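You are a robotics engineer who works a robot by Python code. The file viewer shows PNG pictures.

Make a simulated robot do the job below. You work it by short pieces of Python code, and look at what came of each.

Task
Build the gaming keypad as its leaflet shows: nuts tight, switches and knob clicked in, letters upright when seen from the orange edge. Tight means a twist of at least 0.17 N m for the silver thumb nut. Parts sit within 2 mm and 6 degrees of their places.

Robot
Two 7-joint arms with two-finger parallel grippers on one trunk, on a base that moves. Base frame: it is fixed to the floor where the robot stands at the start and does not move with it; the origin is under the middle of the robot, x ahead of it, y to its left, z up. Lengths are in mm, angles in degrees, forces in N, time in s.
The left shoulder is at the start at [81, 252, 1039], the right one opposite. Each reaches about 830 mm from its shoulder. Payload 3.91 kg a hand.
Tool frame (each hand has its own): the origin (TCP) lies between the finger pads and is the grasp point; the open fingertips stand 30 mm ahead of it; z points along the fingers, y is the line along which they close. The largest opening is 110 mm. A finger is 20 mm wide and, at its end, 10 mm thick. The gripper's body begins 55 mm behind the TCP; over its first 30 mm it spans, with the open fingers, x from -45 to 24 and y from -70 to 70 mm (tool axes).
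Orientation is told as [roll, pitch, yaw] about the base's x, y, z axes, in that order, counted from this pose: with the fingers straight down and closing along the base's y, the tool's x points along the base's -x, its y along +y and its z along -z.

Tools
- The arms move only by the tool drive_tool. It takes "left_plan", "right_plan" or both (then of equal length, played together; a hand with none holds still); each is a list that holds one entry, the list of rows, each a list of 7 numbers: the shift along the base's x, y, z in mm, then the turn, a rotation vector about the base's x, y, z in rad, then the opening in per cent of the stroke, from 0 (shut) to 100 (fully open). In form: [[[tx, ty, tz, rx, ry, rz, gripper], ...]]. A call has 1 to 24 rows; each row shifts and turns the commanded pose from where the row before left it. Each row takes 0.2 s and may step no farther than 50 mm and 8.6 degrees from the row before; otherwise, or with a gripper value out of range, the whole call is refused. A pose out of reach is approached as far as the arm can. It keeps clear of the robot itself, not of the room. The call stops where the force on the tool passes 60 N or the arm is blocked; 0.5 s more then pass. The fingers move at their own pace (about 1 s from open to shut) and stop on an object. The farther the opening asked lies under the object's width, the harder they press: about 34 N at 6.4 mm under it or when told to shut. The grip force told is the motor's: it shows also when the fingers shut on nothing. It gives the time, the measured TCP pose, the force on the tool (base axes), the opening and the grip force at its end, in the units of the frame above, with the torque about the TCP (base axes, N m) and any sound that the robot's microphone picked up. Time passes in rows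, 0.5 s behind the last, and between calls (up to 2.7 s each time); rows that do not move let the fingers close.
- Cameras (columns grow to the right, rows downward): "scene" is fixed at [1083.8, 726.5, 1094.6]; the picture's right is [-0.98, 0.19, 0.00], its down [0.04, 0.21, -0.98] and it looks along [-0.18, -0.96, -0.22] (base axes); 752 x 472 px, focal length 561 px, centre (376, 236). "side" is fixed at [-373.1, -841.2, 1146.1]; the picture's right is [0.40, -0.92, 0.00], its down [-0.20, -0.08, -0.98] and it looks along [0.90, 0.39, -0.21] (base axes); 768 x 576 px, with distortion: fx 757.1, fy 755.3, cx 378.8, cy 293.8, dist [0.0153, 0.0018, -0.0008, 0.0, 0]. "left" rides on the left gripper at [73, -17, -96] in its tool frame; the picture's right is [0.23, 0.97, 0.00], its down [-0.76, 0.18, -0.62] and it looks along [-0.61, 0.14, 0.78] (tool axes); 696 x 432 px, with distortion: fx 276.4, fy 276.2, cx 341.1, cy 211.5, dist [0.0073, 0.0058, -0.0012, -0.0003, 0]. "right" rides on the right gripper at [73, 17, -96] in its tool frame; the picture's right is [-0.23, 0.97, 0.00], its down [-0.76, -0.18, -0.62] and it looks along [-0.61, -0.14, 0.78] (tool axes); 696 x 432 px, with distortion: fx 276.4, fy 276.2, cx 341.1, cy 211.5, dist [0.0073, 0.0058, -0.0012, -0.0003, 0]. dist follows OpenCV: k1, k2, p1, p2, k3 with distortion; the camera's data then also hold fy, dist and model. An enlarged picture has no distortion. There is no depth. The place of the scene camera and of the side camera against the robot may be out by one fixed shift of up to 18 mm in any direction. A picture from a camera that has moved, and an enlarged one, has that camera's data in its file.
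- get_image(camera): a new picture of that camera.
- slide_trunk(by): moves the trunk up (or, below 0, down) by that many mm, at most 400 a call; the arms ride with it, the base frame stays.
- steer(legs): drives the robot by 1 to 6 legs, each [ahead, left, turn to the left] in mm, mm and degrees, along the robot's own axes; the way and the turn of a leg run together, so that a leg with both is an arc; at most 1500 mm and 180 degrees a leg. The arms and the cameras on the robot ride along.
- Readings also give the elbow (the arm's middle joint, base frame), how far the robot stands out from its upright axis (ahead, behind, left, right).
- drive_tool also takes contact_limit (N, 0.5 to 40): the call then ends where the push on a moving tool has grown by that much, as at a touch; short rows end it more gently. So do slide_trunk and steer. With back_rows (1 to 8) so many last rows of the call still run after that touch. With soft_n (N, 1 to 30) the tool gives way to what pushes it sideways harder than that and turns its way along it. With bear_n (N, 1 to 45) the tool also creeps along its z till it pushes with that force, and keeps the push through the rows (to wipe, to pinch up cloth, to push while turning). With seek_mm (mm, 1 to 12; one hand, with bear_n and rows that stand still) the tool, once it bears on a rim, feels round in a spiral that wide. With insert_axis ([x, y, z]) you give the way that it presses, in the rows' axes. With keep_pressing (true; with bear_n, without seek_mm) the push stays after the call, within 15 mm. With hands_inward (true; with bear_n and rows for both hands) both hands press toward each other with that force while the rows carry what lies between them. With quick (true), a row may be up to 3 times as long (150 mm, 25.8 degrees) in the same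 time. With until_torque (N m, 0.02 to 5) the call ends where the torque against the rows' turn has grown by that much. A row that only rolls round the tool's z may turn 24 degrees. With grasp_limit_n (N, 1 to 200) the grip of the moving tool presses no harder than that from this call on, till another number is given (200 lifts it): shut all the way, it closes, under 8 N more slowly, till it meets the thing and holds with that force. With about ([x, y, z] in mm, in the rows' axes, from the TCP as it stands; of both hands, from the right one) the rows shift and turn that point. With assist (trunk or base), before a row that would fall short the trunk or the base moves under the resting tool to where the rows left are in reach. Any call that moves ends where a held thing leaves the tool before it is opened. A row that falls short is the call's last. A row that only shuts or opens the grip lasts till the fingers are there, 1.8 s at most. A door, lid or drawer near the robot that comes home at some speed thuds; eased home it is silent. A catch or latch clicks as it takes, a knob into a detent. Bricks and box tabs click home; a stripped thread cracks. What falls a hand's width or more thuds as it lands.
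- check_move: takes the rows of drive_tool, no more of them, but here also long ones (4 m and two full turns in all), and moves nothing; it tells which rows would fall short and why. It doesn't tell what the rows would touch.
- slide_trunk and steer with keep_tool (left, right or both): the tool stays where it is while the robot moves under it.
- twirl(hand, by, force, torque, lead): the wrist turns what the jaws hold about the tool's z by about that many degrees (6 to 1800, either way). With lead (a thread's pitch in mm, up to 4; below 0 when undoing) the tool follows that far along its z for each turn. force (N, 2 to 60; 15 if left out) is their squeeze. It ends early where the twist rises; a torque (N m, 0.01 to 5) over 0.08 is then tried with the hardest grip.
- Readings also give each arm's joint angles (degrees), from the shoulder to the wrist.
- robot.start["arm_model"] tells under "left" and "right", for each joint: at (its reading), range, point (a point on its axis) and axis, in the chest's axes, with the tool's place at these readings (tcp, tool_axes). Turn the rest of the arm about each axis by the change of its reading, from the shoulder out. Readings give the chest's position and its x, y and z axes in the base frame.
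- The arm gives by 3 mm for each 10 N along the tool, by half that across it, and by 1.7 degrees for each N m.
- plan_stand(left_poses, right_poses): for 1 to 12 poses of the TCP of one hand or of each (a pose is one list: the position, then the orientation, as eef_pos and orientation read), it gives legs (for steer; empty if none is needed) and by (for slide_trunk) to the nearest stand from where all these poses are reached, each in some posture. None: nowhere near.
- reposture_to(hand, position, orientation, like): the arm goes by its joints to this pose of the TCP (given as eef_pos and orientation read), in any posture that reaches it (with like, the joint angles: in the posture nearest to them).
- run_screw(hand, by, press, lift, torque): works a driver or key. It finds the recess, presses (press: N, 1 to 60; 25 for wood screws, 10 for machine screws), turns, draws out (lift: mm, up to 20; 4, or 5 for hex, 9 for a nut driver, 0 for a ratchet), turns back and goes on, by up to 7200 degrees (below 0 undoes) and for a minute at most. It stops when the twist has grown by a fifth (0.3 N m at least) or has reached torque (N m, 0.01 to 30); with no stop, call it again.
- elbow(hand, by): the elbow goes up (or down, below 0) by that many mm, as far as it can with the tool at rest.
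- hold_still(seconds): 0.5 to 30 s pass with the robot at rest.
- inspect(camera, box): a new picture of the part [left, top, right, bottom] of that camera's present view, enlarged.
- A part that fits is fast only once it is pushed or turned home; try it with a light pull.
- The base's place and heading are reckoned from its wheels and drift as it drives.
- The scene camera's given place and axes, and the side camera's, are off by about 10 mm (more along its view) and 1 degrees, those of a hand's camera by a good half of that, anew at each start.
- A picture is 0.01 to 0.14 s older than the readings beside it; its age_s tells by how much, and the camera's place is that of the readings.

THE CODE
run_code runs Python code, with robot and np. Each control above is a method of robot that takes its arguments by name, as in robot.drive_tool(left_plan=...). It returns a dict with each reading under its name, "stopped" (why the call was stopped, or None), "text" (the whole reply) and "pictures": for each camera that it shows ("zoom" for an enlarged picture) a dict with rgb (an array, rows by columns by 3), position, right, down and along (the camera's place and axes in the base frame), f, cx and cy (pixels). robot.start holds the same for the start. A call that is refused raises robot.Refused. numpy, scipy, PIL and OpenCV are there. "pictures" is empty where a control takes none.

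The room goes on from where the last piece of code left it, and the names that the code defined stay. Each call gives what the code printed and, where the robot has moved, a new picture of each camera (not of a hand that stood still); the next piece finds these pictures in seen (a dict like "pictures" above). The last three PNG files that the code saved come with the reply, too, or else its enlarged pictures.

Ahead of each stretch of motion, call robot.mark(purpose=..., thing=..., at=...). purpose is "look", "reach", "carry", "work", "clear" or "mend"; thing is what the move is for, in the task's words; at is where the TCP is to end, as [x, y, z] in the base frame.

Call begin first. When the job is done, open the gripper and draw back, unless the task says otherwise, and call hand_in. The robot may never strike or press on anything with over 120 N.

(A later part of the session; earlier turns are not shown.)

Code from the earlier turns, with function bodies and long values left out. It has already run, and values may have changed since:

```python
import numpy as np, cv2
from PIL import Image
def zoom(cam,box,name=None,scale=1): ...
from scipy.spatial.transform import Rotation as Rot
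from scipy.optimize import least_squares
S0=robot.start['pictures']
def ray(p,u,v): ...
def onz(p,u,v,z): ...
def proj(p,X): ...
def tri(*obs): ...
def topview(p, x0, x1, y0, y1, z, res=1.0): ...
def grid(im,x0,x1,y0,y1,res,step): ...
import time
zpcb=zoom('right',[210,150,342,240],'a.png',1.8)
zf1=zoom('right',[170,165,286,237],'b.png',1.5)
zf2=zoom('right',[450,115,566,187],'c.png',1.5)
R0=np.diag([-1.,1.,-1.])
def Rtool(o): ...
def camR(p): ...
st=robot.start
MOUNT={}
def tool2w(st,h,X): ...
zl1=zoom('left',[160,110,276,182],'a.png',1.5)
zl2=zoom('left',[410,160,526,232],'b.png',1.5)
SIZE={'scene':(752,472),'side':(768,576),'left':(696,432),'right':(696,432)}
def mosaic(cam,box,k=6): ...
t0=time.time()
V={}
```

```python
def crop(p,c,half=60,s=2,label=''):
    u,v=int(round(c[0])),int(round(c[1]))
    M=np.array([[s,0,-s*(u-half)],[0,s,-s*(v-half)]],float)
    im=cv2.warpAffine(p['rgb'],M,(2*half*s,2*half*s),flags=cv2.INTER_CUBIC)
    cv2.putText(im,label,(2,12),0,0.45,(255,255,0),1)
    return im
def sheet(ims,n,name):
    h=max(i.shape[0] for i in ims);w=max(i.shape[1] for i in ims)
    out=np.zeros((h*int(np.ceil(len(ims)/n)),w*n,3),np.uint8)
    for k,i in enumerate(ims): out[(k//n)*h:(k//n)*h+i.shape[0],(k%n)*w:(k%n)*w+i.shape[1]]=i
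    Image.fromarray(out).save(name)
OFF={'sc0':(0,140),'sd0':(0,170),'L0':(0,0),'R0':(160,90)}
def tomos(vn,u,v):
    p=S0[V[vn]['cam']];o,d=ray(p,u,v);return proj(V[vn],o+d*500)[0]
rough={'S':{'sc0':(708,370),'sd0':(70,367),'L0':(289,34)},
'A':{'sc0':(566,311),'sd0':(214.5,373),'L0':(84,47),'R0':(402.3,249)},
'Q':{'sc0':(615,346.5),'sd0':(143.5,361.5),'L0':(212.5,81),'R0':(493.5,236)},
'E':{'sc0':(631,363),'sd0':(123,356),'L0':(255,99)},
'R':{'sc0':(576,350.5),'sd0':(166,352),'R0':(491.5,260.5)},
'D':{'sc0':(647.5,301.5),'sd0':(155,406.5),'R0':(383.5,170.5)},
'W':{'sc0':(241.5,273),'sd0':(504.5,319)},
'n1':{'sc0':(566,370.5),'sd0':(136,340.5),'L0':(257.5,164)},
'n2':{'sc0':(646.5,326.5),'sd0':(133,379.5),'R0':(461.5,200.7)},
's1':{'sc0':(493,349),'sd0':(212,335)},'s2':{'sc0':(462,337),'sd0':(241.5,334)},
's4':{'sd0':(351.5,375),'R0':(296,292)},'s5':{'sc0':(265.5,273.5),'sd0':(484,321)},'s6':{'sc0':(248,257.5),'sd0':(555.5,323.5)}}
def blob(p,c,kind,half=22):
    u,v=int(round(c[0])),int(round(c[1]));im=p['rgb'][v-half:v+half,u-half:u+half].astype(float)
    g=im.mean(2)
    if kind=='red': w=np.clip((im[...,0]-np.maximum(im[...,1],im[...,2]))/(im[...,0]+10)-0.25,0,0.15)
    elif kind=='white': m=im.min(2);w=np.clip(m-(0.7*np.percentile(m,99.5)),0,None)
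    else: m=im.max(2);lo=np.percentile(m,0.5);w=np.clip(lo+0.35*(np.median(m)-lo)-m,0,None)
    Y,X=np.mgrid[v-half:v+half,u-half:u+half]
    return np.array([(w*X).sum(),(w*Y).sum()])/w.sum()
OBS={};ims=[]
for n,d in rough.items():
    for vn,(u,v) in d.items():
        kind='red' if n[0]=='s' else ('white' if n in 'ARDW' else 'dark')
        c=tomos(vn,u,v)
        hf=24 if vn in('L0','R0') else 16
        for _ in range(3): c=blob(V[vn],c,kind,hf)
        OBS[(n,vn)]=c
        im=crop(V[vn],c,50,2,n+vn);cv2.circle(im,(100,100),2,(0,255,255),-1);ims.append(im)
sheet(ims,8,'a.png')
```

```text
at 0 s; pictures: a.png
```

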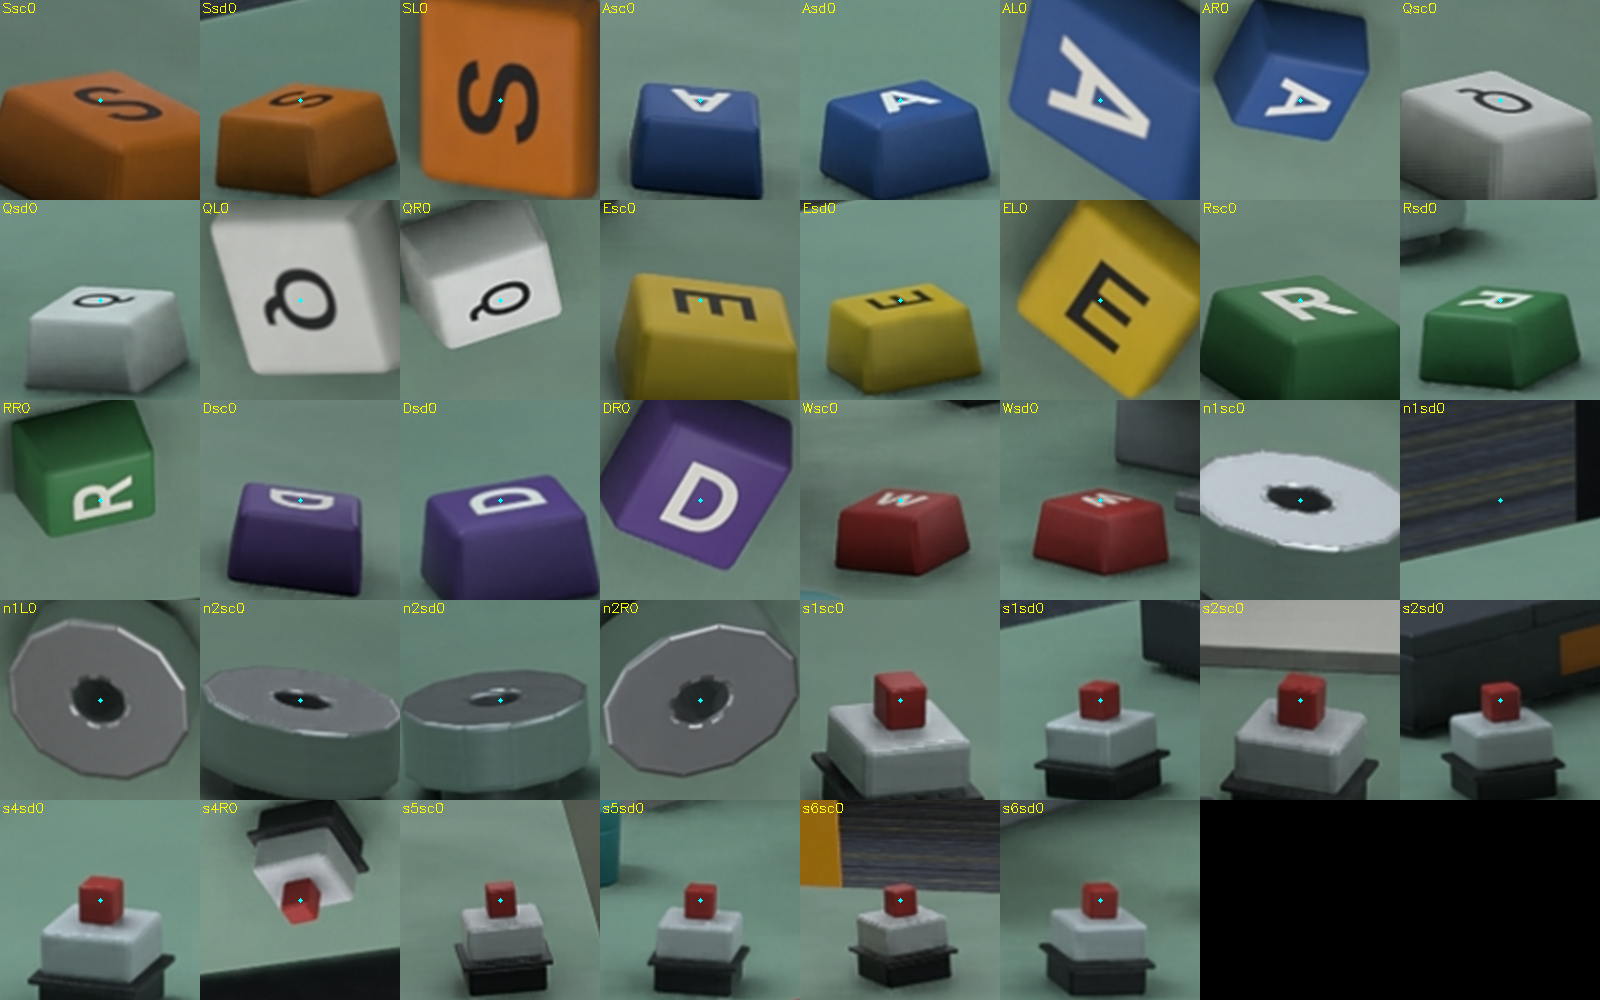

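```python
OBS.pop(('n1','sd0'))
CAL={c:np.zeros(6) for c in SIZE}
def fix(p,cam=None,cal=None):
    cam=cam or p['cam'];c=(cal or CAL)[cam]
    Rn=camR(p);R=Rn@Rot.from_rotvec(np.radians(c[3:])).as_matrix()
    q=dict(p);q.update(position=p['position']+Rn@c[:3],right=R[:,0],down=R[:,1],along=R[:,2],cam=cam);return q
def lookmount(h):
    pos=np.array([73,-17 if h=='left' else 17,-96.]);s=1 if h=='left' else -1
    al=np.array([-0.6070,0.1413*s,0.7820]);al/=np.linalg.norm(al)
    r=np.array([al[1],-al[0],0]);r/=np.linalg.norm(r)
    return pos,np.stack([r,np.cross(al,r),al],1)
MOUNT={h:lookmount(h) for h in('left','right')}
def toolcam(p,h):
    q=dict(p);pos,R=MOUNT[h];q.update(position=pos,right=R[:,0],down=R[:,1],along=R[:,2],cam=h);return q
FING=[('right',zf1,(1,-1),(600,126)),('right',zf1,(-1,-1),(746,399)),('right',zf2,(1,1),(150,149)),('right',zf2,(-1,1),(132,487)),
('left',zl1,(1,-1),(683,155)),('left',zl1,(-1,-1),(683,490)),('left',zl2,(1,1),(440,140)),('left',zl2,(-1,1),(285,409))]
names=list(rough)
P0={n:tri(*[(V[vn],*OBS[(n,vn)]) for vn in rough[n] if (n,vn) in OBS])[0] for n in names}
cams=['scene','side','left','right']
def unpack(x):
    cal={c:x[6*i:6*i+6] for i,c in enumerate(cams)};z=x[24:27];fg=x[27:30]
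    P={n:np.r_[x[30+2*i:32+2*i],z[0 if n[0]=='s' else 1 if n[0]=='n' else 2]] for i,n in enumerate(names)}
    return cal,z,fg,P
def res(x):
    cal,z,fg,P=unpack(x);r=[]
    F={vn:fix(V[vn],cal=cal) for vn in ('sc0','sd0','L0','R0')}
    for (n,vn),c in OBS.items(): r+=list((proj(F[vn],P[n])[0]-c)/1.5)
    for h,zz,(a,b),c in FING:
        r+=list((proj(fix(toolcam(zz,h),h,cal),[a*fg[0],b*fg[1],fg[2]])[0]-np.array(c)/1.5)/2)
    for c in cams:
        r+=list(cal[c][:3]/(15 if c[0]=='s' else 4))+list(cal[c][3:]/(1 if c[0]=='s' else .5))
    r+=list((fg-[10,55,30])/[1,.5,3])
    return np.array(r)
x0=np.r_[np.zeros(24),765,762,762,10,55,30,np.concatenate([P0[n][:2] for n in names])]
s=least_squares(res,x0);cal,z,fg,P=unpack(s.x)
sg=np.sqrt(np.diag(np.linalg.inv(s.jac.T@s.jac)))
print(np.round(s.fun,1));print(cal,z,fg);print(sg[:30]);print(P)
```

```text
[ 0.4  0.8  0.7 -0.5 -0.1 -0.2  0.4  0.   0.3  0.   0.  -0.   0.1  0.4 -1.5 -0.5 -0.6  0.1  0.3 -0.5  0.5 -0.6  1.3 -0.5  0.6  0.3 -0.4  1.  -0.   0.1 -0.3
 -0.  -0.2  0.2  0.6  0.   1.  -0.2  0.4 -0.4  0.1  0.5  0.1  0.  -0.1 -0.4  0.2 -0.  -1.1  0.1 -1.9  0.3 -0.6  0.4 -0.  -0.2 -0.1 -0.2  0.1  0.5  0.3  0.3
  0.  -0.   0.  -0.   0.  -0.1 -0.  -0.2 -0.1 -0.3 -0.1  0.1 -0.1  0.3  0.1 -0.3 -0.1 -0.3 -0.   0.3 -0.1 -0.1  0.2  0.1  0.1  0.2 -0.1 -0.3 -0.7 -0.6  0.5
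 -0.3 -1.2  0.3  0.6 -0.8 -0.1  0.2 -0.1 -0.3 -0.9  0.5  0.9 -0.4 -0.2 -0.4 -1.   0.2  1.6  0.4  0.1 -0.4 -0.2  0.8 -0.9]
{'scene': array([-11.25,  -9.18,   7.51,  -0.25,  -1.23,   0.26]), 'side': array([  9.52, -11.31,  -1.83,   0.2 ,  -0.1 ,  -0.27]), 'left': array([-3.58,  2.19,  3.53, -0.18, -0.12, -0.21]), 'right': array([-3.88,  0.63,  6.33,  0.19,  0.03, -0.21])} [767.8  764.99 763.58] [ 9.78 55.38 27.4 ]
[4.1  3.07 4.49 0.08 0.13 0.07 3.54 3.4  6.63 0.1  0.14 0.05 0.65 1.39 1.76 0.25 0.23 0.09 0.57 1.37 1.74 0.21 0.2  0.08 3.32 3.28 3.34 0.11 0.47 2.1 ]
{'S': array([551.62, 116.46, 763.58]), 'A': array([ 622.85, -125.82,  763.58]), 'Q': array([625.73,  25.06, 763.58]), 'E': array([636.45,  78.27, 763.58]), 'R': array([688.91,  26.96, 763.58]), 'D': array([ 459.98, -137.35,  763.58]), 'W': array([1185.72, -471.31,  763.58]), 'n1': array([735.77,  86.98, 764.99]), 'n2': array([536.83, -30.57, 764.99]), 's1': array([807.09,  10.66, 767.8 ]), 's2': array([837.45, -37.21, 767.8 ]), 's4': array([ 692.96, -343.17,  767.8 ]), 's5': array([1133.82, -440.6 ,  767.8 ]), 's6': array([1177.61, -581.55,  767.8 ])}
at 0 s; pictures: none, as the robot has not moved
```

```python
CAL.update({c:cal[c].copy() for c in cams})
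F={vn:fix(V[vn]) for vn in V};fsc,fsd,fL,fR=[fix(S0[c],c) for c in cams]
print('table corners',tri((F['R0'],113*2,63*2),(fsd,229,479)),tri((F['R0'],1433*2,209*2),(F['L0'],1114*2,108*2)),onz(fsd,675,299,753))
zz=fix(zpcb,'right')
print('pcb corners',[tri((zz,u/1.8,v/1.8),(fsd,a,b)) for (u,v),(a,b) in [((338,116),(240,438)),((629,93),(214,431)),((790,716),(276,401.5)),((549,732),(301,407))]])
for nm,(a,b) in {'l1 top far':((240,162),(398,195)),'l2 top near':((151,163),(429.5,191)),'l1 rear near':((502,335),(232.5,351.5)),'l1 front near':((494,295),(303.5,373)),'l1 front far':((276,289),(450,325)),'l2 front near':((205,289),(479,311))}.items():
    print(nm,tri((fsc,*a),(fsd,*b)))
print('desk',[onz(fsc,170,385,z) for z in (740,750,760)], [onz(fsd,725,305,z) for z in (740,750,760)])
print('s3',onz(fsc,88,342.5,767.8),'s7',onz(fsd,586.5,285.5,767.8),'F',onz(fsd,571,320,763.6))
def tv(p,c,hx,hy,z,res,step=20): return grid(topview(p,c[0]-hx,c[0]+hx,c[1]-hy,c[1]+hy,z,res),c[0]-hx,c[0]+hx,c[1]-hy,c[1]+hy,res,step)
Image.fromarray(np.hstack([tv(F['R0'],(490,-300),85,50,765,0.2),tv(F['sc0'],(960,10),110,70,769,0.25)[:850]])).save('a.png')
Image.fromarray(V['sd0']['rgb'][450:1150,2500:4100]).save('b.png')
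```

```text
table corners (array([ 331.3 , -352.86,  748.45]), [0.0, 0.0]) (array([530.67, 212.49, 750.97]), [0.0, 0.0]) [1600.87 -795.15  753.  ]
pcb corners [(array([ 404.33, -320.56,  766.99]), [0.0, 0.0]), (array([ 411.04, -275.33,  766.51]), [0.1, 0.1]), (array([ 539.95, -293.18,  767.29]), [0.2, 0.2]), (array([ 533.28, -338.64,  767.88]), [0.1, 0.1])]
l1 top far (array([1157.98, -233.85, 1020.78]), [1.2, 1.2])
l2 top near (array([1301.26, -254.83, 1020.48]), [0.9, 0.9])
l1 rear near (array([762.64, -64.98, 755.07]), [0.9, 0.9])
l1 front near (array([ 704.02, -247.77,  755.77]), [0.2, 0.2])
l1 front far (array([1113.17, -372.68,  755.2 ]), [1.5, 1.5])
l2 front near (array([1252.75, -395.59,  757.16]), [1.8, 1.8])
desk [array([1253.96,  -19.31,  740.  ]), array([1249.51,    0.99,  750.  ]), array([1245.07,   21.28,  760.  ])] [array([1641.69, -908.9 ,  740.  ]), array([1593.54, -907.48,  750.  ]), array([1545.39, -906.06,  760.  ])]
s3 [1386.67 -124.35  767.8 ] s7 [1607.31 -580.46  767.8 ] F [1234.91 -603.68  763.6 ]
at 0 s; pictures: a.png, b.png
```

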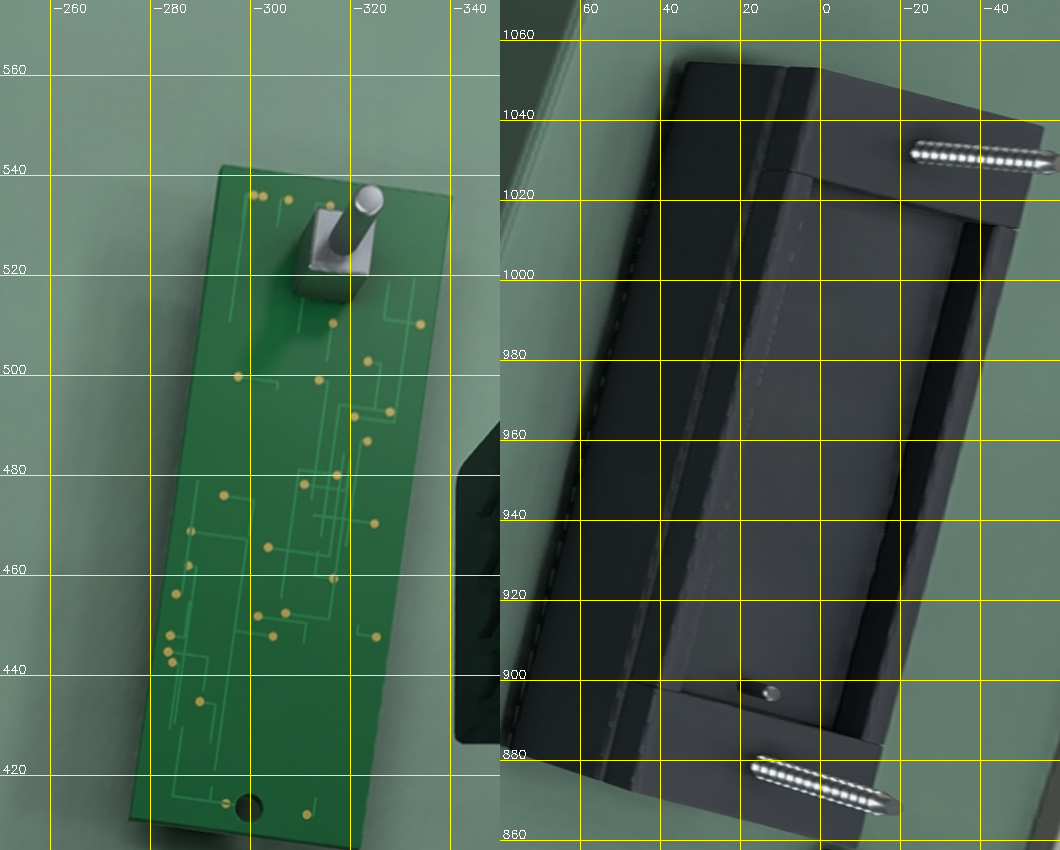

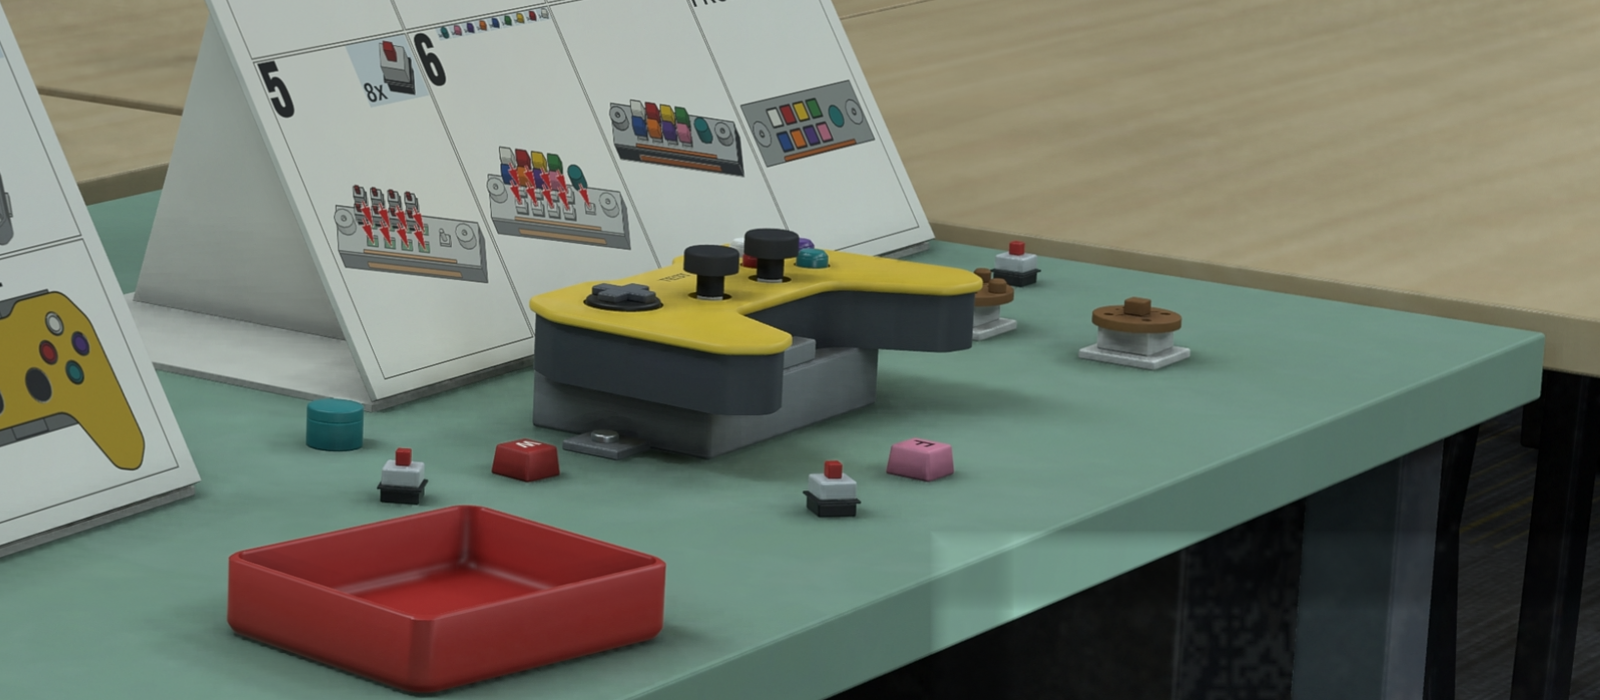

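```python
AM=robot.start['arm_model']
def fk(h,q):
    m=AM[h];R=np.eye(3);t=np.zeros(3);pts=[]
    for i in range(7):
        p=np.array(m['point'][i]);a=np.array(m['axis'][i]);a=a/np.linalg.norm(a)
        pts.append(R@p+t)
        Ri=Rot.from_rotvec(a*np.radians(q[i]-m['at'][i])).as_matrix()
        t=R@(p-Ri@p)+t;R=R@Ri
    return R@np.array(m['tcp'])+t,R@np.array(m['tool_axes']).T,np.array(pts)
CH0=(np.array(st['chest position']),np.array(st['chest axes']).T)
def chest_at(x,y,hd,dz=0):
    Rz=Rot.from_euler('z',hd,degrees=True).as_matrix();return (np.array([x,y,dz])+Rz@CH0[0],Rz@CH0[1])
def ik(h,pos,ori,ch,q0=None,w=0.02):
    m=AM[h];q0=np.array(m['at'] if q0 is None else q0,float);rg=np.array(m['range'])
    q0=np.clip(q0,rg[:,0]+.5,rg[:,1]-.5)
    p=ch[1].T@(np.array(pos)-ch[0]);Rr=ch[1].T@(Rtool(ori) if np.ndim(ori)==1 else ori)
    def f(q):
        a,R,_=fk(h,q);return np.r_[a-p,200*Rot.from_matrix(R@Rr.T).as_rotvec(),w*(q-q0)]
    s=least_squares(f,q0,bounds=(rg[:,0],rg[:,1]))
    pts=fk(h,s.x)[2]@ch[1].T+ch[0]
    return s.x,np.linalg.norm(s.fun[:6]),pts
TO=np.array([530.7,212.5]);TA=-19.4
eu=np.array([np.cos(np.radians(TA)),np.sin(np.radians(TA))]);ev=np.array([eu[1],-eu[0]])
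def uv(p): d=np.array(p[:2])-TO;return np.array([d@eu,d@ev]+list(p[2:]))
def xy(u,v,z=None): p=TO+u*eu+v*ev;return p if z is None else np.r_[p,z]
print('start',uv([0,0]))
for n,p in {'l1top':(1158,-234),'l2top':(1301,-255),'l1rn':(762.6,-65),'l1fn':(704,-248),'l1ff':(1113,-373),'l2fn':(1253,-396),'s3':(1386.7,-124.4),'s7':(1607,-580),'F':(1235,-604),'knob':tri((fsc,231.5,285),(fsd,472.5,315))[0],**P}.items(): print(n,uv(p))
ch=chest_at(*xy(370,-330),TA-90)
for h,p,yaw in [('right',xy(473,65,800),-13.5),('right',xy(394,72,810),-13.5),('right',xy(394,72,810),-60),('right',xy(552,57,810),-60),('right',xy(87,227,790),-100),('left',xy(760,63,800),-22-180),('left',xy(473,65,800),-13.5-180),('left',xy(919,33,790),-150),('left',xy(552,57,810),-150),('left',xy(473,65,800),-13.5)]:
    q,e,pts=ik(h,p,[0,0,yaw],ch);print(h,uv(p),yaw,q.round(0),round(e,1),'elbow',uv(pts[3]).round())
```

```text
start [-429.98  376.71]
l1top [739.99 212.78]
l2top [881.85 185.09]
l1rn [310.91 184.72]
l1fn [316.42 376.79]
l1ff [743.72 358.84]
l2fn [883.41 334.03]
s3 [919.3   33.44]
s7 [1278.43  390.  ]
F [935.52 536.2 ]
knob [834.12 351.56 760.76]
S [ 51.63  83.64 763.58]
A [199.29 288.5  763.58]
Q [151.9  145.24 763.58]
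E [144.33  91.48 763.58]
R [210.86 122.45 763.58]
D [ 49.5  353.47 763.58]
W [844.97 427.41 763.58]
n1 [235.12  50.27 764.99]
n2 [ 86.53 227.23 764.99]
s1 [327.74  98.58 767.8 ]
s2 [372.28 133.65 767.8 ]
s4 [337.62 470.23 767.8 ]
s5 [785.82 415.69 767.8 ]
s6 [873.93 534.08 767.8 ]
right [473.  65. 800.] -13.5 [ 127.   -4. -101.   98.  -90.   78. -172.] 12.6 elbow [ 170.   81. 1053.]
right [394.  72. 810.] -13.5 [ 131.    9. -104.  111.  -90.   76. -172.] 14.6 elbow [  96.   82. 1073.]
right [394.  72. 810.] -60 [ 112.   11.  -85.  108. -100.   96. -133.] 0.0 elbow [ 87.  77. 973.]
right [552.  57. 810.] -60 [ 116.  -17.  -89.   79.  -98.   92. -134.] 0.0 elbow [243.  58. 995.]
right [ 87. 227. 790.] -100 [ 107.   48.  -76.   94. -101.   92. -145.] 0.0 elbow [-108.  -12.  974.]
left [760.  63. 800.] -202 [ 156.   59. -147.  141. -118.   73. -172.] 111.8 elbow [ 899.  -79. 1118.]
left [473.  65. 800.] -193.5 [ 123.   33.  -98.  125.  -96.   83. -172.] 0.1 elbow [ 779.   46. 1028.]
left [919.  33. 790.] -150 [   2.  147.  -37.  123.  -97.    2. -172.] 49.7 elbow [ 819.  -86. 1253.]
left [552.  57. 810.] -150 [ 112.   49.  -84.  132.  -98.   93. -138.] 0.0 elbow [853. -12. 990.]
left [473.  65. 800.] -13.5 [ 101.   32.  -75.  125. -105.  103.    4.] 0.0 elbow [773.  28. 929.]
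at 0 s; pictures: none, as the robot has not moved
```

```python
ST=robot.start
GR={'left':110.,'right':110.}
LOG=[]
def upd(r,quiet=False):
    global ST
    ST=dict(ST);ST.update({k:v for k,v in r.items() if k not in('pictures',)});LOG.append({k:v for k,v in r.items() if k!='pictures'})
    return r
def pose(h): return np.array(ST[h+'_eef_pos'],float),Rtool(ST[h+'_orientation'])
def yaw_of(h): return ST[h+'_orientation'][2]
def show(h,r=None):
    print(h,'t',ST['time_s'],'pos',ST[h+'_eef_pos'],'ori',ST[h+'_orientation'],'F',ST[h+'_force'],'T',ST[h+'_ft_torque'],'gap',ST[h+'_finger_gap'],ST[h+'_grip_force'],'q',ST[h+'_joint angles'],'elbow',ST[h+'_elbow'],'| stopped:',ST.get('stopped'))
def path_rows(h,vias,dyaw=None,ori=None,gap=None,n=None,step=40,rwin=(0,1),gwin=(0,.6),smooth=25,start=None):
    """vias: list of positions; corners rounded; turn spread over rwin of the rows"""
    p0,Rc=pose(h) if start is None else start
    pts=[p0]+[np.array(v,float) for v in vias]
    dense=[pts[0]]
    for i in range(1,len(pts)):
        if i<len(pts)-1:
            a,b,c=pts[i-1],pts[i],pts[i+1];la,lc=np.linalg.norm(a-b),np.linalg.norm(c-b)
            if la>1e-6 and lc>1e-6:
                ra=min(smooth,la/2);rc=min(smooth,lc/2);A=b+(a-b)*ra/la;C=b+(c-b)*rc/lc
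                for t in np.linspace(0,1,9): dense.append((1-t)**2*A+2*t*(1-t)*b+t*t*C)
                continue
        dense.append(pts[i])
    dense=np.array(dense);s=np.r_[0,np.cumsum(np.linalg.norm(np.diff(dense,axis=0),axis=1))]
    if ori is None: Rg=Rot.from_euler('z',dyaw or 0,degrees=True).as_matrix()@Rc
    else: Rg=Rtool(ori) if np.ndim(ori)==1 else ori
    if dyaw is None: dyaw=0.
    rest=Rot.from_matrix(Rot.from_euler('z',-dyaw,degrees=True).as_matrix()@Rg@Rc.T).as_rotvec()
    ang=np.hypot(abs(dyaw),np.degrees(np.linalg.norm(rest))) if abs(rest[2])<1e-3 else abs(dyaw)+np.degrees(np.linalg.norm(rest))
    if n is None: n=int(max(np.ceil(s[-1]/step)+(1 if s[-1]>step else 0),np.ceil(ang/8.4/(rwin[1]-rwin[0])),1))
    t=np.arange(n+1)/n
    e=0.65*t+0.35*(t*t*(3-2*t)) if n>2 else t
    Pp=np.stack([np.interp(e*s[-1],s,dense[:,k]) for k in range(3)],1)
    fr=np.clip((t-rwin[0])/(rwin[1]-rwin[0]),0,1)
    Rs=[Rot.from_euler('z',dyaw*f,degrees=True)*Rot.from_rotvec(rest*f) for f in fr]
    g=GR[h] if gap is None else gap
    rows=[]
    for i in range(1,n+1):
        gi=g if t[i]>=gwin[0] else GR[h]
        rows.append([*map(float,Pp[i]-Pp[i-1]),*map(float,(Rs[i]*Rs[i-1].inv()).as_rotvec()),float(np.clip(gi/1.1,0,100))])
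    return rows
def drive(left=None,right=None,**kw):
    n=max(len(left or []),len(right or []))
    for h,rw in (('left',left),('right',right)):
        if rw:
            while len(rw)<n: rw.append([0,0,0,0,0,0,rw[-1][6]])
    for a in range(0,n,24):
        k=dict(kw)
        if left: k['left_plan']=[left[a:a+24]]
        if right: k['right_plan']=[right[a:a+24]]
        r=upd(robot.drive_tool(**k))
        for h,rw in (('left',left),('right',right)):
            if rw: GR[h]=rw[min(a+23,n-1)][6]*1.1
        if r['stopped']: print('STOPPED',r['stopped']);break
    return r
def go(h,rows,**kw): 
    r=drive(**{h:rows},**kw);show(h);return r
def check(h,rows): 
    r=robot.check_move(**{h+'_plan':[rows[:24]]});print(r['text'])
rows=path_rows('right',[[450,-285,930],[472.2,-306.9,850]],dyaw=-187.9,ori=[0,0,-187.9],gap=64,n=24,smooth=60)
print(np.array(rows)[[0,12,23]]);check('right',rows)
q,e,pts=ik('right',[472,-307,793],[0,0,-187.9],CH0,[110,40,-60,110,-80,100,130]);print(q,e,pts[3])
```

```text
[[ 5.06 -5.05 -3.18 -0.    0.   -0.14 58.18]
 [ 8.35 -8.33 -6.03  0.    0.   -0.14 58.18]
 [ 2.02 -2.   -7.29  0.   -0.   -0.14 58.18]]
every row is in reach
[ 101.18   60.92  -72.21  114.12 -100.59   92.5    59.18] 0.010854564234336932 [ 256.8  -528.17  975.08]
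at 0 s; pictures: scene, side
```

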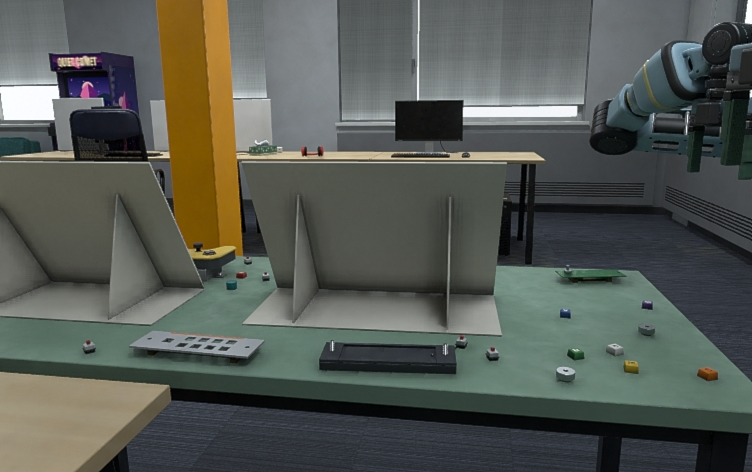

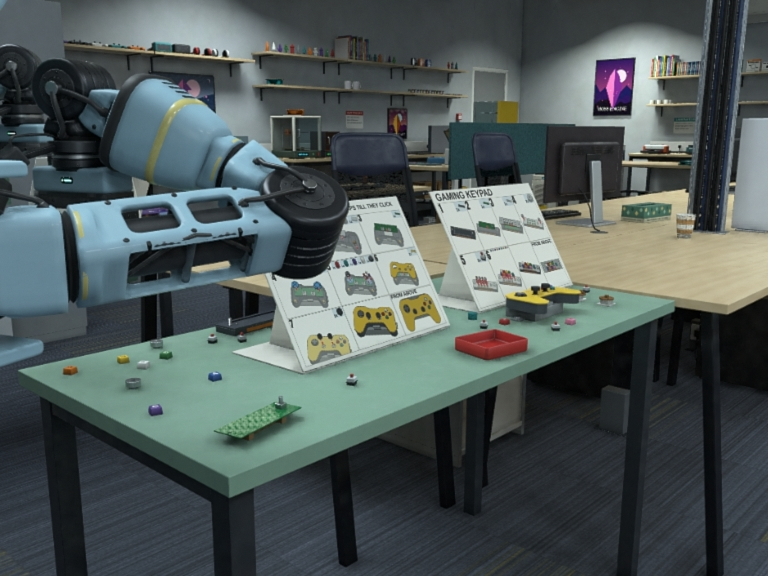

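```python
robot.mark(purpose='reach',thing='circuit board',at=[472,-307,850])
r=go('right',rows)
print(r['text'])
def view(name,h,box=(225,0,457,280)):
    p=mosaic(h,box);p['st']=dict(ST);V[name]=p;return p
p=view('R1','right',(225,0,457,280))
Image.fromarray(p['rgb']).resize((928,1120)).save('a.png')
Rt=Rtool(ST['right_orientation']);print(Rt.T@(p['position']-ST['right_eef_pos']),Rot.from_matrix((Rt@MOUNT['right'][1]).T@camR(p)).as_rotvec(degrees=True))
```

```text
right t 5.3 pos [474.3, -308.4, 850.0] ori [0.1, 0.0, 172.0] F [0.2, -0.2, 0.3] T [0.0, 0.0, 0.0] gap 64.2 0.2 q [125.3, 62.3, -91.3, 114.6, -89.3, 89.8, 60.3] elbow [262.7, -532.9, 1039.4] | stopped: None
time_s: 5.3
left_eef_pos: [564.2, 187.9, 1057.5]
left_orientation: [0.0, 0.0, 0.0]
left_force: [0.0, 0.1, 0.5]
left_ft_torque: [-0.02, 0.02, -0.04]
left_finger_gap: 110.1
left_grip_force: 0.1
left_joint angles: [136.5, 29.4, -72.4, 79.3, -82.7, 115.4, -126.7]
left_elbow: [375.0, 391.4, 1114.8]
right_eef_pos: [474.3, -308.4, 850.0]
right_orientation: [0.1, 0.0, 172.0]
right_force: [0.2, -0.2, 0.3]
right_ft_torque: [0.0, 0.0, 0.0]
right_finger_gap: 64.2
right_grip_force: 0.2
right_joint angles: [125.3, 62.3, -91.3, 114.6, -89.3, 89.8, 60.3]
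right_elbow: [262.7, -532.9, 1039.4]
right joints allow a turn about the tool's z of: [110.0, -230.0]
trunk travel left (down, up): [-300.0, 214.0]
robot x, y, heading: [0.2, -0.0, -0.2]
stands out: [617.0, 316.0, 468.0, 601.0]
chest position: [63.9, -1.3, 1048.6]
chest axes: [[0.8316, 0.0, -0.5554], [0.0, 1.0, 0.0], [0.5554, 0.0, 0.8316]]
[ 71.45  17.09 -95.87] [-0.03 -0.06 -0.  ]
at 5 s; pictures: scene, right, side, a.png
```

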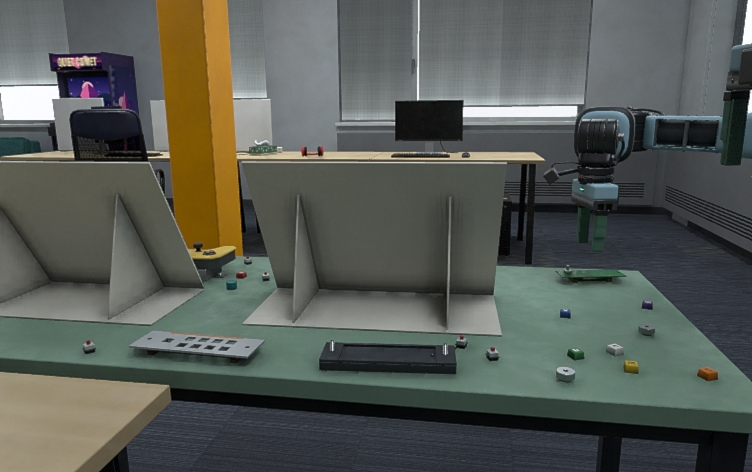

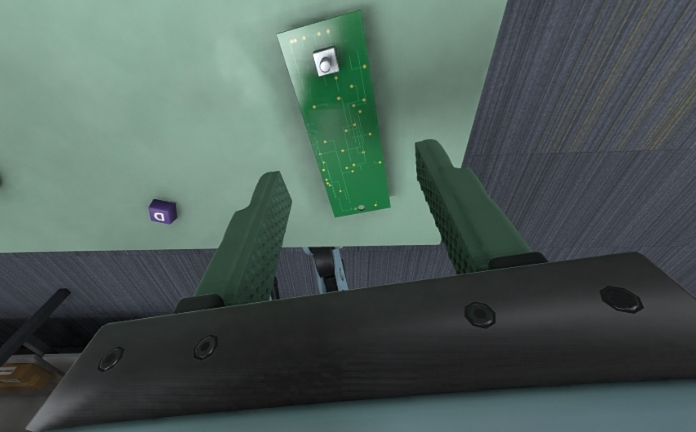

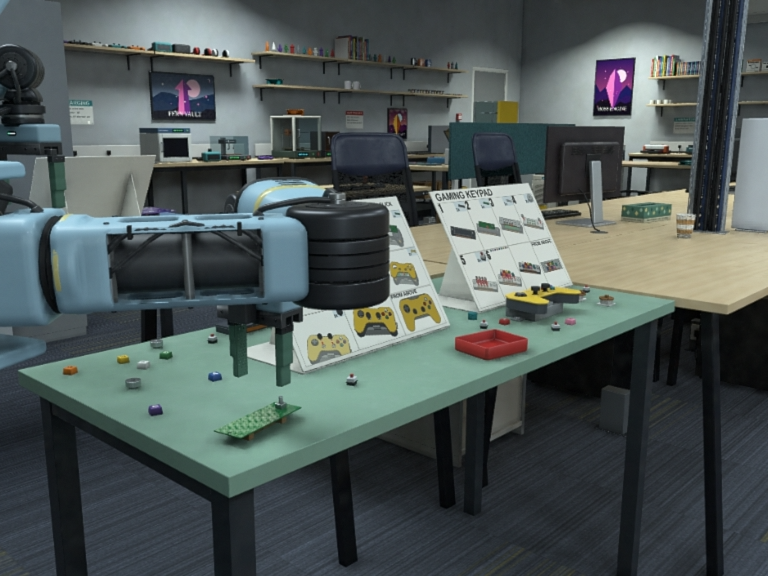

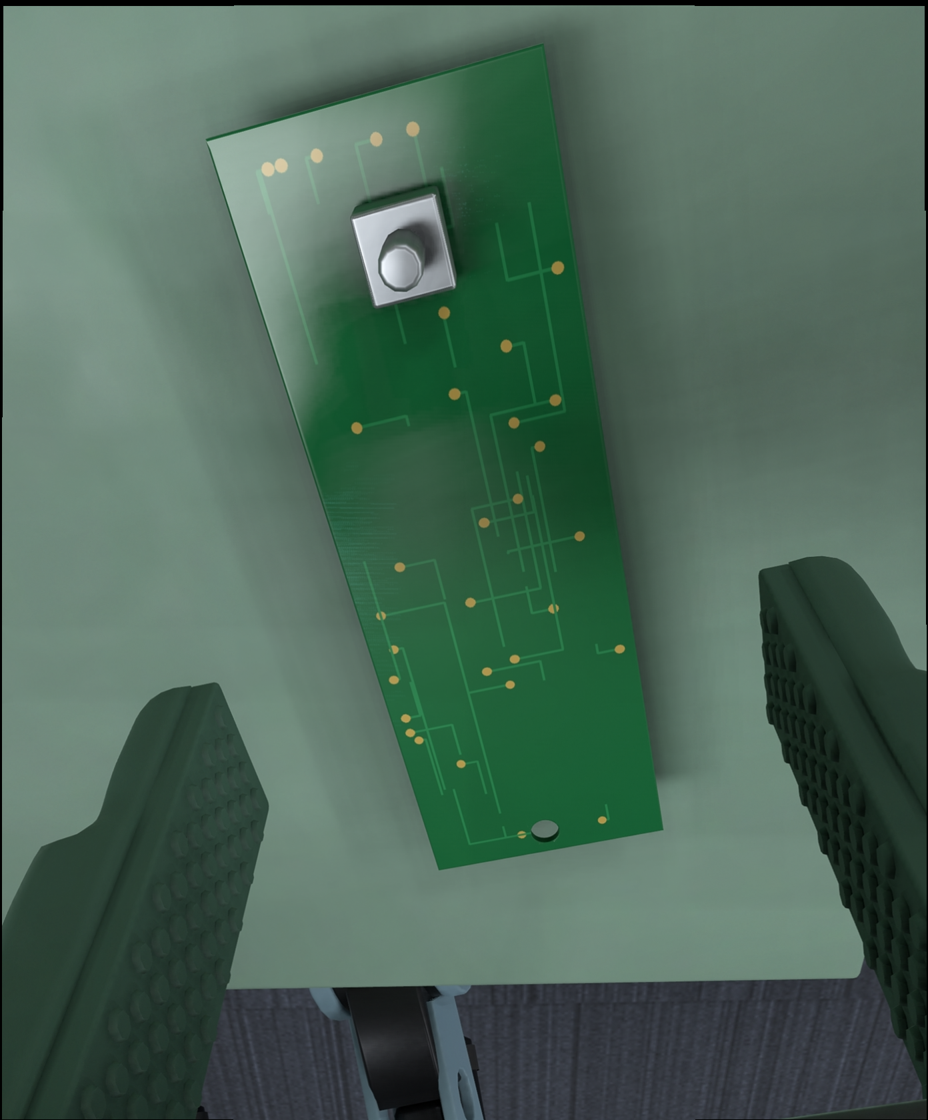

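```python
from scipy import ndimage as ndi
CP={}
def campose(p,h):
    R=camR(p)@MOUNT[h][1].T;return p['position']-R@MOUNT[h][0],R
for h in('left','right'): CP[h]=campose(S0[h],h)
CP['right']=campose(V['R1'],'right');print(CP['right'][0])
def upd(r):
    global ST
    ST=dict(ST);ST.update({k:v for k,v in r.items() if k!='pictures'});LOG.append({k:v for k,v in r.items() if k!='pictures'})
    for h in('left','right'):
        if h in r['pictures']: CP[h]=campose(r['pictures'][h],h)
        elif not r['pictures']: CP[h]=None
    return r
def pose(h):
    if CP[h] is None: CP[h]=campose(robot.get_image(camera=h)['pictures'][h],h)
    return CP[h]
def ori_of(R): return Rot.from_matrix(R@R0).as_euler('xyz',degrees=True)
def show(h,r=None):
    p,R=pose(h)
    print(h,'t',ST['time_s'],'pos',p,'ori',ori_of(R),'F',ST[h+'_force'],'T',ST[h+'_ft_torque'],'gap',ST[h+'_finger_gap'],ST[h+'_grip_force'],'q',ST[h+'_joint angles'],'elbow',ST[h+'_elbow'],'| stopped:',ST.get('stopped'))
def dots(p):
    im=p['rgb'].astype(float);m=(im[...,0]-im[...,2]>45)&(im[...,0]>0.95*im[...,1])&(im[...,1]>0.65*im[...,0])
    lab,n=ndi.label(m);out=[]
    for i,sl in enumerate(ndi.find_objects(lab)):
        a=(lab[sl]==i+1).sum()
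        if 15<a<1500:
            yy,xx=np.nonzero(lab[sl]==i+1);out.append([xx.mean()+sl[1].start,yy.mean()+sl[0].start,a])
    return np.array(out)
d0,d1=dots(V['R0']),dots(V['R1']);F['R1']=fix(V['R1'])
w0=np.array([onz(F['R0'],u,v,767) for u,v,a in d0]);w1=np.array([onz(F['R1'],u,v,767) for u,v,a in d1])
k=0
for i,w in enumerate(w1):
    j=np.argmin(np.linalg.norm(w0-w,axis=1));dd=w0[j]-w
    if i%5==0: print(w,dd)
    if np.linalg.norm(dd)<3 and np.sort(np.linalg.norm(w1-w,axis=1))[1]>4:
        OBS[(f'p{k}','R0')]=d0[j,:2];OBS[(f'p{k}','R1')]=d1[i,:2];P[f'p{k}']=w;k+=1
print(k)
ims=[crop(V['R1'],np.array(c)*1.5,50,4) for c in[(219,683),(269,805),(759,570),(767,710)]]
sheet(ims,4,'a.png')
```

```text
[ 472.75 -308.14  849.91]
[ 527.12 -317.4   767.  ] [ 7.14 16.67  0.  ]
[ 504.38 -330.24  767.  ] [ 4.28 -2.75  0.  ]
[ 486.25 -317.25  767.  ] [ 4.03 -2.51  0.  ]
[ 465.16 -321.3   767.  ] [ 3.93 -2.49  0.  ]
[ 463.59 -285.47  767.  ] [-8.46  1.17  0.  ]
[ 446.9  -298.31  767.  ] [ 3.81 -2.32  0.  ]
[ 437.78 -281.4   767.  ] [ 3.74 -2.23  0.  ]
3
at 5 s; pictures: a.png
```

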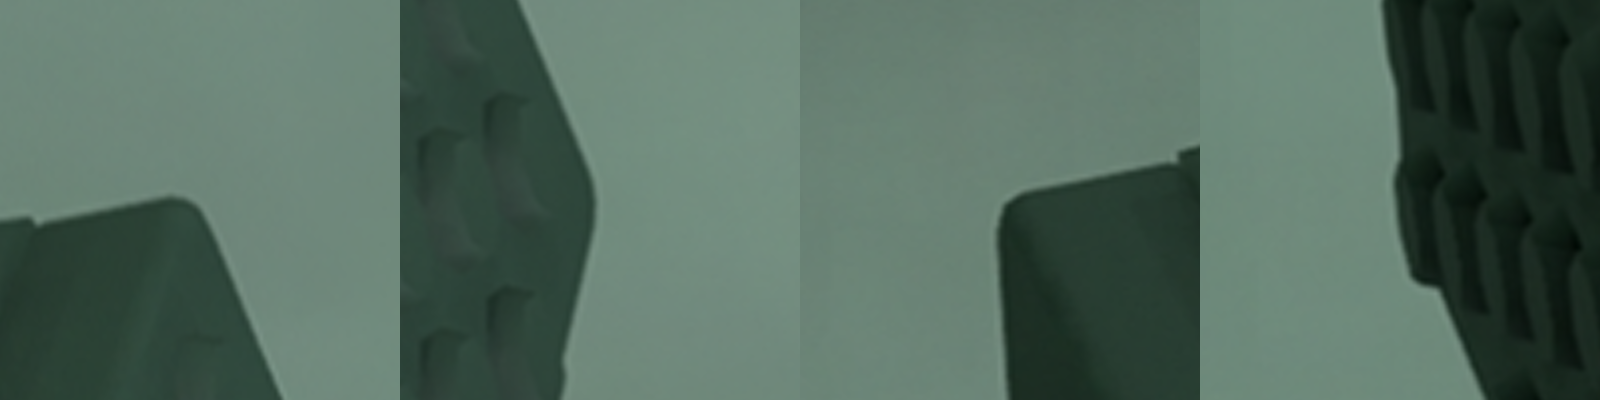

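```python
for key in [k_ for k_ in OBS if k_[0][0]=='p']: OBS.pop(key)
for key in [k_ for k_ in P if k_[0]=='p']: P.pop(key)
k=0
for i,w in enumerate(w1):
    w=w+[4,-2.5,0];j=np.argmin(np.linalg.norm(w0-w,axis=1));dd=w0[j]-w
    if np.linalg.norm(dd)<1.2 and np.sort(np.linalg.norm(w1-w1[i],axis=1))[1]>3.5 and k<40:
        OBS[(f'p{k}','R0')]=d0[j,:2];OBS[(f'p{k}','R1')]=d1[i,:2];P[f'p{k}']=w;k+=1
print(k)
FG=[(h,zz,a,b*55.,np.array(c)/1.5) for h,zz,(a,b),c in FING]
FG+=[('right',V['R1'],1,-32.,np.array([327.3,1022.3])),('right',V['R1'],-1,-32.,np.array([404.3,1208])),('right',V['R1'],1,32.,np.array([1137.3,854.5]))]
V['R1b']=mosaic('right',[105,175,221,247]);c=proj(fix(V['R1b']),P['D'])[0]
for _ in range(4): c=blob(V['R1b'],c,'white',45)
OBS[('D','R1b')]=c
GROUP=lambda n:{'s':'stem','n':'nut','p':'pcb'}.get(n[0],'cap')
ZG={'stem':767.8,'nut':765,'cap':763.6,'pcb':767}
FGP=np.array([9.8,.4,27.4])
def BA(verbose=True):
    global FGP
    names=sorted({n for n,v in OBS});gs=sorted({GROUP(n) for n in names});ng=len(gs)
    byv={}
    for (n,vn),c in OBS.items(): byv.setdefault(vn,[]).append((names.index(n),c))
    gi=np.array([gs.index(GROUP(n)) for n in names])
    def un(x):
        return {c:x[6*i:6*i+6] for i,c in enumerate(cams)},x[24:27],x[27:27+ng],np.c_[x[27+ng:].reshape(-1,2),x[27:27+ng][gi]]
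    def res(x):
        cal,fg,z,X=un(x);r=[]
        for vn,l in byv.items():
            r+=list(((proj(fix(V[vn],cal=cal),X[[i for i,c in l]])-np.array([c for i,c in l]))/1.5).ravel())
        for h,zz,a,b,c in FG:
            r+=list((proj(fix(toolcam(zz,h),h,cal),[a*fg[0],b+np.sign(b)*fg[1],fg[2]])[0]-c)/2)
        for c in cams: r+=list(cal[c][:3]/(15 if c[0]=='s' else 4))+list(cal[c][3:]/(1 if c[0]=='s' else .5))
        return np.r_[r,(fg-[10,0,30])/[1,.7,3]]
    x0=np.r_[np.concatenate([CAL[c] for c in cams]),FGP,[ZG[g] for g in gs],np.concatenate([P[n][:2] for n in names])]
    s=least_squares(res,x0);cal,fg,z,X=un(s.x);sg=np.sqrt(np.diag(np.linalg.inv(s.jac.T@s.jac)))
    CAL.update(cal);FGP=fg;ZG.update(zip(gs,z));P.update(zip(names,X))
    if verbose: print('rms',np.sqrt((s.fun**2).mean()),'max',np.abs(s.fun).max());print(cal,'\nfg',fg,ZG);print(sg[12:27+ng]);print(np.round(s.fun[-27-2*len(FG):-27],1))
    return s
s=BA()
F={vn:fix(V[vn]) for vn in V}
cs=np.array([onz(F['R1'],u*1.5,v*1.5,ZG['pcb']) for u,v in[(206.5,141.5),(544,45),(663,829.5),(439,869.5)]])
print(cs,cs.mean(0),np.linalg.norm(cs-np.roll(cs,1,0),axis=1),np.degrees(np.arctan2(*(cs[0]+cs[1]-cs[2]-cs[3])[[1,0]])))
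```

```text
19
rms 0.4409246388509346 max 2.0982866140928613
{'scene': array([-6.74, -6.93,  8.77, -0.22, -1.31,  0.2 ]), 'side': array([ 9.08, -8.21,  2.26,  0.27, -0.24, -0.26]), 'left': array([-4.8 ,  2.59,  2.6 ,  0.13,  0.29, -0.07]), 'right': array([-4.34,  1.16,  5.35,  0.54,  0.19, -0.24])} 
fg [ 9.86  1.16 28.4 ] {'stem': np.float64(767.0508764698882), 'nut': np.float64(764.22079663683), 'cap': np.float64(762.8132802720744), 'pcb': np.float64(767.8091063837444)}
[0.36 1.33 1.63 0.17 0.12 0.07 0.16 1.29 1.63 0.11 0.04 0.07 0.07 0.18 2.03 2.11 2.12 2.11 2.13]
[-0.4  0.2 -0.8 -0.4 -0.3  0.  -0.2  0.1  0.   0.1 -0.2  0.2 -0.1  0.2  0.1 -0.6  0.2 -0.5  0.6  0.6 -0.1 -0.1]
[[ 536.78 -291.43  767.81]
 [ 530.67 -336.93  767.81]
 [ 402.52 -319.39  767.81]
 [ 408.83 -274.13  767.81]] [ 469.7  -305.47  767.81] [129.12  45.9  129.34  45.7 ] -7.746647639572525
at 5 s; pictures: 138_zoom.png
```

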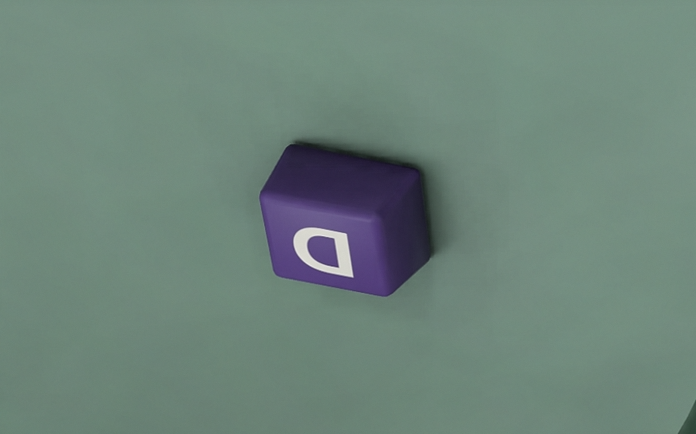

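```python
def still(h,gap,n=1): return [[0,0,0,0,0,0,float(gap/1.1)] for _ in range(n)]
robot.mark(purpose='reach',thing='circuit board',at=[469.7,-305.5,793])
rows=path_rows('right',[[469.7,-305.5,825],[469.7,-305.5,793.1]],ori=[0,0,172.25],gap=56,n=4)+still('right',56)+still('right',0)
r=go('right',rows,grasp_limit_n=14)
p=view('R2','right',(225,0,457,280))
Image.fromarray(p['rgb']).resize((928,1120)).save('a.png')
```

```text
right t 7.8 pos [ 468.55 -304.09  793.28] ori [  0.05   0.   172.25] F [-0.7, 0.3, -0.7] T [0.0, 0.01, 0.01] gap 45.3 12.4 q [118.7, 61.9, -93.5, 115.0, -95.6, 83.8, 61.1] elbow [262.5, -531.3, 1017.3] | stopped: None
at 8 s; pictures: scene, right, side, a.png
```

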